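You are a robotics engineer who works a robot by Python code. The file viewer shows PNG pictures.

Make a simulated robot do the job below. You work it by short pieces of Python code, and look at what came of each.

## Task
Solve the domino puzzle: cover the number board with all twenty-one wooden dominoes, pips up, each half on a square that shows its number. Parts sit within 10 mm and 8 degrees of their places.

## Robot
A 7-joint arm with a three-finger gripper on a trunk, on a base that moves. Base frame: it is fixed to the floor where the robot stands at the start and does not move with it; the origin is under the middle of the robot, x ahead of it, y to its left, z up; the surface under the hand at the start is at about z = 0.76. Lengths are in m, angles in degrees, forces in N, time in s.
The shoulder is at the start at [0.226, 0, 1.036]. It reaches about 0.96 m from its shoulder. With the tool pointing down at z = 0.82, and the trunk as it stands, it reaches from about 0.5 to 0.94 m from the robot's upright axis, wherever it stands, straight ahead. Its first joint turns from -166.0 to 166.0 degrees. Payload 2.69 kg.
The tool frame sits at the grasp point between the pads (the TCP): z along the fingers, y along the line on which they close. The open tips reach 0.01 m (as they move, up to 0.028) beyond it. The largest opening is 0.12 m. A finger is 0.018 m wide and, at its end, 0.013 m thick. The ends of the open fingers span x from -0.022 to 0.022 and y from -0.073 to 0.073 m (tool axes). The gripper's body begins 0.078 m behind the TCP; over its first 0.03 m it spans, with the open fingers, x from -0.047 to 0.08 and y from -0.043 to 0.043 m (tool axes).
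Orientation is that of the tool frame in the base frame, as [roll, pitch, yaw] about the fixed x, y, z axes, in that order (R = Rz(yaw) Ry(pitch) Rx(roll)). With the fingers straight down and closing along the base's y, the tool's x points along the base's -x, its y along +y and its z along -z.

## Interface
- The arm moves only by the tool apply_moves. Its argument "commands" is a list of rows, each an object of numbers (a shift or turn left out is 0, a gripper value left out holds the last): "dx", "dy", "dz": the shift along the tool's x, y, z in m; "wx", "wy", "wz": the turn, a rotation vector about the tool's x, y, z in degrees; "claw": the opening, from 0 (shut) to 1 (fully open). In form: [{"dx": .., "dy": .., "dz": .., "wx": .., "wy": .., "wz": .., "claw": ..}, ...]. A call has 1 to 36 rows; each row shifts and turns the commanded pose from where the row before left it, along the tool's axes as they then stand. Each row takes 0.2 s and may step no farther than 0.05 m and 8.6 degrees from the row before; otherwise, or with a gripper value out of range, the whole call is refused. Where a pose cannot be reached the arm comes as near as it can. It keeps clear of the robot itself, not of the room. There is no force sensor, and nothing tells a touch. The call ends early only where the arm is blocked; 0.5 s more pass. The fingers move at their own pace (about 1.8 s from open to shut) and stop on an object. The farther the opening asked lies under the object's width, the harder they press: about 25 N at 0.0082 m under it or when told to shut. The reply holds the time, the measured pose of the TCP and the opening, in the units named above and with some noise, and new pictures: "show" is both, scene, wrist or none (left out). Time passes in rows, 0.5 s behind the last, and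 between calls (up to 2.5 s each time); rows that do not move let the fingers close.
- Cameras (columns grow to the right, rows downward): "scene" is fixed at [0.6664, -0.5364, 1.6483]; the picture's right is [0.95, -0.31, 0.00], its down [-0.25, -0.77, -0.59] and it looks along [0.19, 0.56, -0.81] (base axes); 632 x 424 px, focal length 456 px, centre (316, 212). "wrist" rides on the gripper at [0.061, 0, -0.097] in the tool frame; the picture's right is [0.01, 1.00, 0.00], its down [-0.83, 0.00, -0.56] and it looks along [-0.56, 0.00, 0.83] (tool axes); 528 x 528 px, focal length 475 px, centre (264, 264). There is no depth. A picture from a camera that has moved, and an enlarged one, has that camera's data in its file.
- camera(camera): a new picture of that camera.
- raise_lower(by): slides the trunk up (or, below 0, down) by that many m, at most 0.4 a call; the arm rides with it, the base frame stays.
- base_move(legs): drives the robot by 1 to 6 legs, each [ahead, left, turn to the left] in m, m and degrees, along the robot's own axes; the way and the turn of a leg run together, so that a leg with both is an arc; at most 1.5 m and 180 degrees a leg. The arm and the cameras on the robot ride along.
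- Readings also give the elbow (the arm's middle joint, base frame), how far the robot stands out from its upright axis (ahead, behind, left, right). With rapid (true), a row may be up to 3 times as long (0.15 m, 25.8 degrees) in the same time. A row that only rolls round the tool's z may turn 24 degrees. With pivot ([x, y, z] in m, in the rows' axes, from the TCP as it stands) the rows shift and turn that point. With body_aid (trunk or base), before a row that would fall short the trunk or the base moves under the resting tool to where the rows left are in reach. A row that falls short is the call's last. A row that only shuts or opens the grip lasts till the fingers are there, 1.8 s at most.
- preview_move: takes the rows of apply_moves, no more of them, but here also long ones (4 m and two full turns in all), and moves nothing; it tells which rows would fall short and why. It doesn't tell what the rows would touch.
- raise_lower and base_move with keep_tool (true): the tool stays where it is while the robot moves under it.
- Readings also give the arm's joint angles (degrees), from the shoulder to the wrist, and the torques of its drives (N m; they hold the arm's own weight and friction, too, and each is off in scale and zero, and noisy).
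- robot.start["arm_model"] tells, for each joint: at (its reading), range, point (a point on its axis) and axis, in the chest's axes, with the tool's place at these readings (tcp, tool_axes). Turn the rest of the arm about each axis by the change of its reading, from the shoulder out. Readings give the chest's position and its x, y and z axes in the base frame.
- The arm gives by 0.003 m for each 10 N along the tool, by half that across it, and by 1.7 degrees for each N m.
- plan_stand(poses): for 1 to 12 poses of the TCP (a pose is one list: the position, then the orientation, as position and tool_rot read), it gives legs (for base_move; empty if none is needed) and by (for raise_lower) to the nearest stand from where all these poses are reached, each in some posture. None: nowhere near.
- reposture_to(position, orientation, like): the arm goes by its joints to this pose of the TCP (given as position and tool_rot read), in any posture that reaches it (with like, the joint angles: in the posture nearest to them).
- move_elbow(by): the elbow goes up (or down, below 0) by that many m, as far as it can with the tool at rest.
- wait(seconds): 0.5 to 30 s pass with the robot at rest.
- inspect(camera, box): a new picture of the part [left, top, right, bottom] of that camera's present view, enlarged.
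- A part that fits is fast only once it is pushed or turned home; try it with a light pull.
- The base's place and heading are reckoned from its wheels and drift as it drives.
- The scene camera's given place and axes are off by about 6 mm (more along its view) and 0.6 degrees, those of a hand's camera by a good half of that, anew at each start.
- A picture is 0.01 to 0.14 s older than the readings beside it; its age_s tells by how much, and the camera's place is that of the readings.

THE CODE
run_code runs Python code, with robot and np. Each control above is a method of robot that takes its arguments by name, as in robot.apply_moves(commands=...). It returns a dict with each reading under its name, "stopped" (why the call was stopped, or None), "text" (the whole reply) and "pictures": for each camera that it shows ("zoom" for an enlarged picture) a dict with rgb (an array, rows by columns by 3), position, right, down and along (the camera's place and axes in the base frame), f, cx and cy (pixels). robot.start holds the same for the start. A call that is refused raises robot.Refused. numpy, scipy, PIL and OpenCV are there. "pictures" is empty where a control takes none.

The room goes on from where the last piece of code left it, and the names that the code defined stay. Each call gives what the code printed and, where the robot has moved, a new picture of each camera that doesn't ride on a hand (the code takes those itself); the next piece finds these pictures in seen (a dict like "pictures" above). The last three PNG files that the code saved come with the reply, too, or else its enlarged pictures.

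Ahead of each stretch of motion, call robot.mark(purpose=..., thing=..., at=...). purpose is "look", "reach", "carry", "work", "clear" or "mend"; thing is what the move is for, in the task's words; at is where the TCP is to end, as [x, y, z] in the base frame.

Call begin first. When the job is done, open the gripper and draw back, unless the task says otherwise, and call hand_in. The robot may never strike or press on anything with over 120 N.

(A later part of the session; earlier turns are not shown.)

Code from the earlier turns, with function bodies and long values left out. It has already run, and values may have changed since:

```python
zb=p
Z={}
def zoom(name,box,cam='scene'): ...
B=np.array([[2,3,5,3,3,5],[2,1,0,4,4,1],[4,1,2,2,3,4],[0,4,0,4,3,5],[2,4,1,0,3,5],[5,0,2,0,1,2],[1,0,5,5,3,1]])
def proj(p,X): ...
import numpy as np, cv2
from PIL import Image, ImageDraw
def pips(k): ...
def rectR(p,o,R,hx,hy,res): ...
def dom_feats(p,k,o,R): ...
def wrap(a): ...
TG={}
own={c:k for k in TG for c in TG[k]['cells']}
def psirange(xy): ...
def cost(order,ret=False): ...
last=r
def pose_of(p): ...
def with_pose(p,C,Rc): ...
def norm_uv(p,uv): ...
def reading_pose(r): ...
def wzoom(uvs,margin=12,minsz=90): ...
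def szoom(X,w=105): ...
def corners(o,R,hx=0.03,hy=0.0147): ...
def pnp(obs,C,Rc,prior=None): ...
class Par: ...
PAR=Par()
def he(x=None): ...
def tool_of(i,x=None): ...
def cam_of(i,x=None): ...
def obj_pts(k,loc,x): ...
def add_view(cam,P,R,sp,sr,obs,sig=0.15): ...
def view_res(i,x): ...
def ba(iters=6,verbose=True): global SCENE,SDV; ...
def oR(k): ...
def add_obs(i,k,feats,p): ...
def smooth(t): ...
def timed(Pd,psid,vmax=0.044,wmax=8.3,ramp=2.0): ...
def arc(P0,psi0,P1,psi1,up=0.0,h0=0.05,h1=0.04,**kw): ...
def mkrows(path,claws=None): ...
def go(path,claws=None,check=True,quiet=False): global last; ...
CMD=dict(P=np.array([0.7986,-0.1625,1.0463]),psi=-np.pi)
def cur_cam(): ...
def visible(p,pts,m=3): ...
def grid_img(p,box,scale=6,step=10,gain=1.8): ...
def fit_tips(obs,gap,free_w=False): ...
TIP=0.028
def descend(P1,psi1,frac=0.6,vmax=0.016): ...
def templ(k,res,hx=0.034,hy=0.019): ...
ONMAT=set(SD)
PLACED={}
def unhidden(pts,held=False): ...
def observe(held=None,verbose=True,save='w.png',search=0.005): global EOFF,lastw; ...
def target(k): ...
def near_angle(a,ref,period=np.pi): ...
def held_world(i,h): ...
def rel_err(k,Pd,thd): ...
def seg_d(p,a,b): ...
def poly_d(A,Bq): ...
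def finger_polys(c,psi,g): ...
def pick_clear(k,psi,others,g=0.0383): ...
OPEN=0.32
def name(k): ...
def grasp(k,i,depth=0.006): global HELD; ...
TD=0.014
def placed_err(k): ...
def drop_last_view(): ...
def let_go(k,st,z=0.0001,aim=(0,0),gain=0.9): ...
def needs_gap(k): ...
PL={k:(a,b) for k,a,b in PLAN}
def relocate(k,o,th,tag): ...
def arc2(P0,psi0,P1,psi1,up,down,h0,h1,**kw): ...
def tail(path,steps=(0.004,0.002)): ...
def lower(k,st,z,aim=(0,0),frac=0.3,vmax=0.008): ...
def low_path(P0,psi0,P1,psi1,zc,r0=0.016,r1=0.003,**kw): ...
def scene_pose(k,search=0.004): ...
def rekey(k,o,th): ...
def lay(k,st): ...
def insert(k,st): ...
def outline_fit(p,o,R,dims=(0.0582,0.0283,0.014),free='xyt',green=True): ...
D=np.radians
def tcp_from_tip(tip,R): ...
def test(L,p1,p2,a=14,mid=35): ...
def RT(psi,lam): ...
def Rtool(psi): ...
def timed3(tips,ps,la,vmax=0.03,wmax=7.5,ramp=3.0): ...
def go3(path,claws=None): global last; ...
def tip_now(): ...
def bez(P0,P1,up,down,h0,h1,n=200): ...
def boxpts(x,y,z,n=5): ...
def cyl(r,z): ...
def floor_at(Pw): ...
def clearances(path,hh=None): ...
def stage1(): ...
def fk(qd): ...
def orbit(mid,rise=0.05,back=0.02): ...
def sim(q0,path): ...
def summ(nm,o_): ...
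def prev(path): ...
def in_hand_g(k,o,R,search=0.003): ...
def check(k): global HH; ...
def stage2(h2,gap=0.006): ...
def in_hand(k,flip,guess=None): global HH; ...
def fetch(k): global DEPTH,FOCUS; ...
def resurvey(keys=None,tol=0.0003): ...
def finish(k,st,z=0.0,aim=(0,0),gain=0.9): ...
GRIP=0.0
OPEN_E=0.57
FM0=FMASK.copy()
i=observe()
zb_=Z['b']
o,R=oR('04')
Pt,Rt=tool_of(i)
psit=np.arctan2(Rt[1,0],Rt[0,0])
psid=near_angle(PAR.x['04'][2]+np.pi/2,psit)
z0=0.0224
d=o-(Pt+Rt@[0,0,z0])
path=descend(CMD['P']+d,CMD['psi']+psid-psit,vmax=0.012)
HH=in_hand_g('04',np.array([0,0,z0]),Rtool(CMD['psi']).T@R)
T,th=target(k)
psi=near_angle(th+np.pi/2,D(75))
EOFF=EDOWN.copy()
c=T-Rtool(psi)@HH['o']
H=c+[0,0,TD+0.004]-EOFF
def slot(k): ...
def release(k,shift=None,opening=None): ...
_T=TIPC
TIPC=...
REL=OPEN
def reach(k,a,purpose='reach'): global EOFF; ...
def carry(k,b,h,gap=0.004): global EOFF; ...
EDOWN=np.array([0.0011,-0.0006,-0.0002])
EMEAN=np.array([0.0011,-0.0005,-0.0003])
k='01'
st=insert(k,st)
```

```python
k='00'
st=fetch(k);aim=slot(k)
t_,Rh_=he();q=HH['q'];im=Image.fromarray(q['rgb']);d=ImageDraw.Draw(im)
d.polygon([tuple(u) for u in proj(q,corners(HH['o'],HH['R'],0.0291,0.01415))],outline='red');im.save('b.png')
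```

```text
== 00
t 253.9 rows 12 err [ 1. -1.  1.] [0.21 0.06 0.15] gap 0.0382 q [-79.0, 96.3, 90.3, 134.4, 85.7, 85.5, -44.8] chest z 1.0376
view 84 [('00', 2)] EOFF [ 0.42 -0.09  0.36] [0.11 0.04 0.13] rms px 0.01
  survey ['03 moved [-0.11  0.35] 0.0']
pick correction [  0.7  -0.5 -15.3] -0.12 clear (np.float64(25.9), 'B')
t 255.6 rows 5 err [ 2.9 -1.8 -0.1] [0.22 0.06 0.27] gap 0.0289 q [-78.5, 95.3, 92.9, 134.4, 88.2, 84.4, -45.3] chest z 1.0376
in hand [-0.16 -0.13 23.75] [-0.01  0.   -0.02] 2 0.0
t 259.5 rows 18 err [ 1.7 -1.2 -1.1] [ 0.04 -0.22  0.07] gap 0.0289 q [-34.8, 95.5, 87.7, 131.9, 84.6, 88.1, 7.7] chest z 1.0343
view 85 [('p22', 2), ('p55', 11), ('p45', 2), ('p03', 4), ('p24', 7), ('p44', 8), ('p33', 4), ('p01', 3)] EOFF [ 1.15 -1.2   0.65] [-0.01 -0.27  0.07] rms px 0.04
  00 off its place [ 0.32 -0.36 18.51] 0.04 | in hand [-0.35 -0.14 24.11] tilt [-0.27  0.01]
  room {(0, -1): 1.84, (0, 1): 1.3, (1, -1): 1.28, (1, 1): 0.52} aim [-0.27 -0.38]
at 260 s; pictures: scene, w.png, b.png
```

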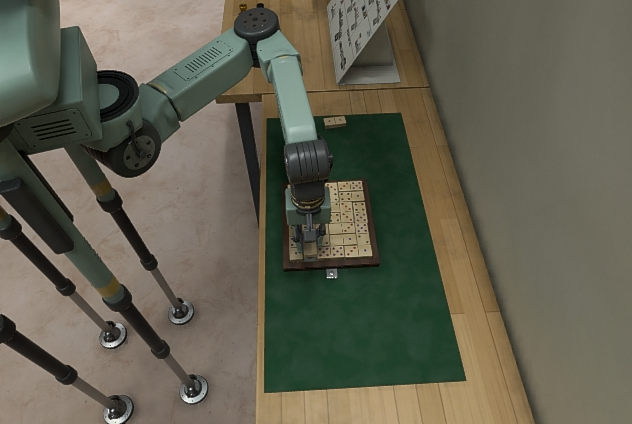

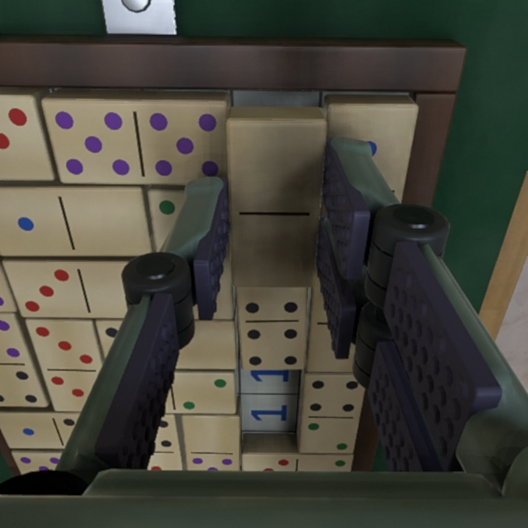

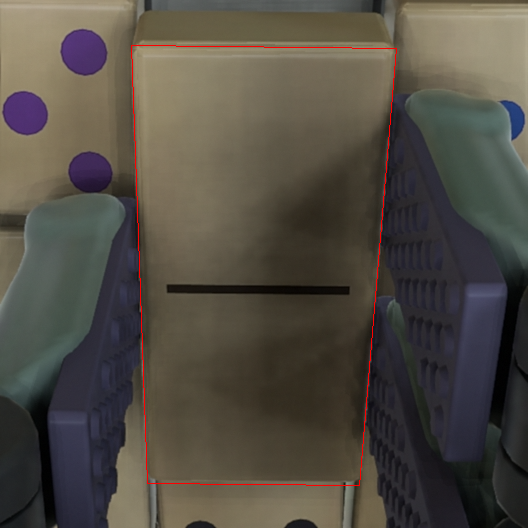

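```python
st=insert('00',st);finish('00',st,z=st['zr'],aim=st['aim'],gain=0.7)
Image.fromarray(lastw['rgb']).save('a.png')
PL['11']=(-8.6,-104.9)
k='11'
st=fetch(k);st=insert(k,st);finish(k,st,z=st['zr'],aim=st['aim'],gain=0.7)
```

```text
room {(0, -1): 1.84, (0, 1): 1.3, (1, -1): 1.28, (1, 1): 0.52} aim [-0.27 -0.38]
view 86 [('p22', 2), ('p55', 10), ('p03', 4), ('p24', 7), ('p44', 8), ('p33', 4), ('p01', 2)] EOFF [ 0.89 -1.08  0.28] [-0.03 -0.3   0.1 ] rms px 0.04
  00 off its place [-0.52 -0.39  9.  ] 0.05 | in hand [-0.3  -0.16 24.03] tilt [-0.3   0.03]
  release height 7.8
t 262.0 rows 1 err [ 1.6 -1.7  0.2] [0.12 0.07 0.09] gap 0.038 q [-34.7, 94.8, 89.2, 132.0, 85.9, 87.4, 7.7] chest z 1.0343
  LAID 00 (array([-0.  , -0.58, -0.04]), 0.62) True rms 0.05 TCP above the tops 31.3
== 11
t 265.7 rows 17 err [ 1.9 -1.8 -1. ] [0.23 0.17 0.15] gap 0.038 q [-68.7, 94.6, 92.1, 96.9, 85.8, 87.6, -19.3] chest z 1.0342
view 88 [('11', 4)] EOFF [ 1.13 -1.18 -0.84] [0.12 0.1  0.14] rms px 0.04
  survey []
pick correction [  0.    0.6 -14.9] -0.15 clear (np.float64(158.9), 'clamp')
t 267.3 rows 5 err [ 0.3 -1.3 -1.5] [ 0.15 -0.33  0.3 ] gap 0.0287 q [-69.0, 93.5, 93.3, 97.3, 87.1, 86.1, -19.4] chest z 1.0342
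in hand [ 0.44 -0.14 23.76] [-0.3   0.1  -0.03] 4 0.02
t 271.4 rows 19 err [-0.1 -1.4 -1.3] [-0.12 -0.07  0.07] gap 0.0287 q [-55.8, 93.6, 87.1, 134.5, 85.5, 89.4, 26.1] chest z 1.0394
view 89 [('p22', 6), ('p34', 3), ('p35', 3), ('p14', 2), ('p24', 2), ('p44', 2), ('p04', 3)] EOFF [ 0.48 -1.23 -0.47] [-0.1  -0.06  0.14] rms px 0.04
  11 off its place [-0.4  -0.58 17.34] 0.19 | in hand [ 0.22 -0.13 24.16] tilt [ 0.04 -0.11]
  room {(0, -1): 1.33, (0, 1): 0.32, (1, -1): 1.57, (1, 1): 1.61} aim [-0.51  0.02]
view 90 [('p22', 6), ('p34', 3), ('p35', 3), ('p23', 3), ('p14', 2), ('p44', 2), ('p04', 3)] EOFF [ 0.58 -0.97  0.22] [-0.12 -0.02  0.27] rms px 0.05
  11 off its place [-0.5   0.4   9.68] 0.21 | in hand [ 0.1  -0.13 24.42] tilt [ 0.12 -0.31]
  release height 7.7
t 273.9 rows 1 err [ 1.2 -1.7 -0.2] [-0.22 -0.04  0.26] gap 0.038 q [-55.9, 93.0, 88.7, 134.5, 87.0, 88.7, 26.2] chest z 1.0394
  LAID 11 (array([-0.2 ,  0.52, -0.04]), -0.68) True rms 0.04 TCP above the tops 31.4
at 274 s; pictures: scene, a.png, w.png
```

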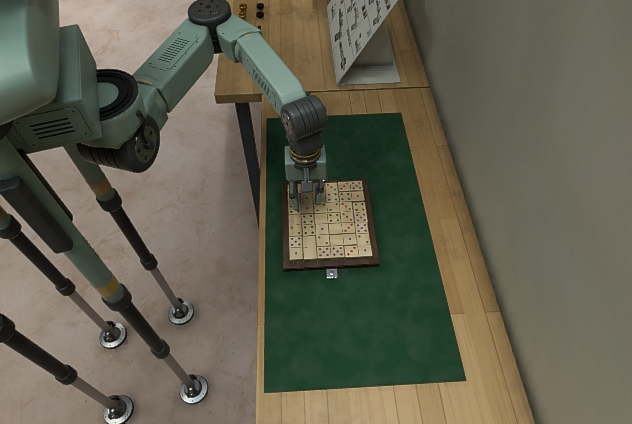

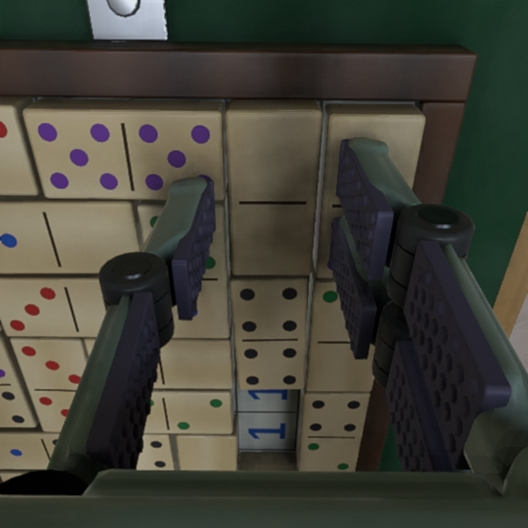

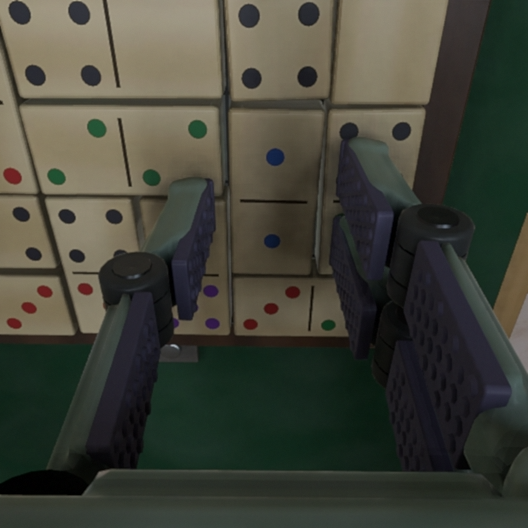

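```python
E=np.array([0.86,0.26,0.95])
robot.mark(purpose='clear',thing='the covered number board',at=[float(v) for v in E])
path=arc(CMD['P'],CMD['psi'],E,CMD['psi'],up=0.03,h0=0.06,h1=-0.02,vmax=0.04,ramp=2.5)
go(path,[None]*2+[1.0]*(len(path)-2))
oB,RB=oR('B');pit=PAR.x['pitch'][0];worst=[0,0]
qb=szoom(oB,150);gf=None
for k in sorted(TG):
    r=scene_pose('p'+k,search=0.003);e,dth=rel_err(k,r['o'],r['th'])
    under=[]
    for sg in(-1,1):
        l=RB.T@(r['o']+r['R']@[sg*0.015,0,0]-oB)/pit;under.append(int(B[int(round(3-l[1])),int(round(l[0]+2.5))]))
    worst=[max(worst[0],np.linalg.norm(e[:2])*1e3),max(worst[1],abs(np.degrees(dth)))]
    print(k,'on',under,'off mm',(e[:2]*1e3).round(1),'deg %.1f'%np.degrees(dth),'marks %d/%d'%(len(r['f']),len(pips(k))+2),'scale %.3f'%r['scale'],'match %.2f'%r['score'])
print('worst',np.round(worst,1))
a,_,_=rectR(qb,oB+[0,0,TD],RB,0.115,0.135,0.0004);b,_,_=rectR(with_pose(zb,*SCENE),oB,RB,0.115,0.135,0.0004)
Image.fromarray(np.hstack([b,a])).save('m.png');Image.fromarray(qb['rgb']).save('a.png')
```

```text
t 276.1 rows 9 err [ 1.4 -0.8  0.1] [-0.17  0.15 -0.04] gap 0.1196 q [-81.6, 102.8, 72.4, 123.2, 69.3, 97.1, 60.0] chest z 1.0375
00 on [0, 0] off mm [-0.  -0.5] deg 0.6 marks 2/2 scale 1.000 match 0.92
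01 on [0, 1] off mm [ 0.1 -0.3] deg 0.8 marks 3/3 scale 1.001 match 0.93
02 on [0, 2] off mm [-0.   0.4] deg 0.3 marks 4/4 scale 1.000 match 0.94
03 on [0, 3] off mm [0.  0.4] deg 0.3 marks 5/5 scale 1.000 match 0.94
04 on [0, 4] off mm [-0.4 -0.4] deg 0.4 marks 6/6 scale 1.000 match 0.97
05 on [0, 5] off mm [-0.2 -0.1] deg -0.6 marks 7/7 scale 0.999 match 0.96
11 on [1, 1] off mm [-0.2  0.6] deg -0.7 marks 4/4 scale 0.999 match 0.97
12 on [1, 2] off mm [0.2 0.3] deg 0.0 marks 5/5 scale 1.000 match 0.96
13 on [1, 3] off mm [-0.1 -1.1] deg 0.0 marks 6/6 scale 0.999 match 0.95
14 on [1, 4] off mm [ 1.  -0.6] deg 0.3 marks 7/7 scale 1.000 match 0.97
15 on [1, 5] off mm [-0.4  0.3] deg 0.2 marks 8/8 scale 0.999 match 0.98
22 on [2, 2] off mm [0.6 0. ] deg 0.2 marks 6/6 scale 0.998 match 0.95
23 on [2, 3] off mm [-0.4 -0. ] deg 0.1 marks 7/7 scale 0.998 match 0.95
24 on [2, 4] off mm [-0.5 -0.1] deg 1.3 marks 8/8 scale 0.999 match 0.93
25 on [2, 5] off mm [-0.7 -2.3] deg -0.0 marks 9/9 scale 0.999 match 0.98
33 on [3, 3] off mm [-0.3 -0. ] deg -1.1 marks 8/8 scale 0.999 match 0.96
34 on [3, 4] off mm [ 0.2 -0.3] deg 0.3 marks 9/9 scale 0.999 match 0.97
35 on [3, 5] off mm [1.1 1.2] deg 0.0 marks 10/10 scale 1.000 match 0.97
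44 on [4, 4] off mm [-0.1 -0.5] deg 2.2 marks 10/10 scale 0.999 match 0.98
45 on [4, 5] off mm [ 0.9 -3.3] deg -0.1 marks 11/11 scale 0.999 match 0.98
55 on [5, 5] off mm [-0.2 -0.1] deg -0.2 marks 12/12 scale 1.000 match 0.98
worst [3.4 2.2]
at 276 s; pictures: scene, m.png, a.png
```

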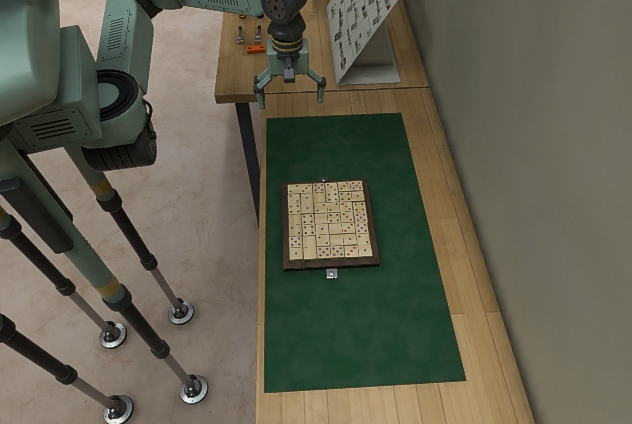

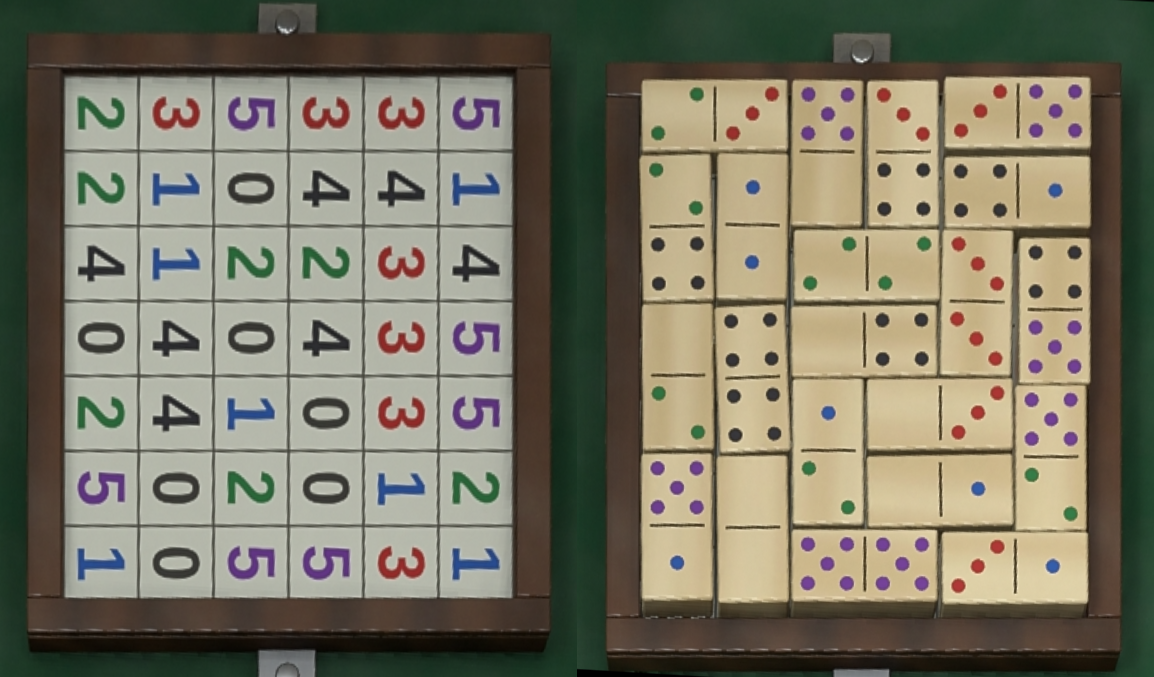

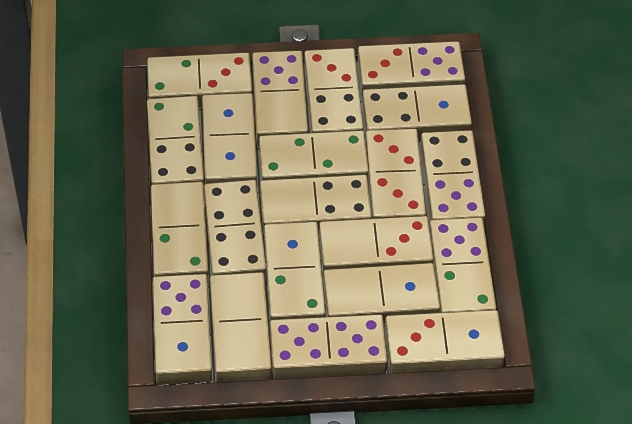

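Request:
hand_in()

```text
Handed in.
```

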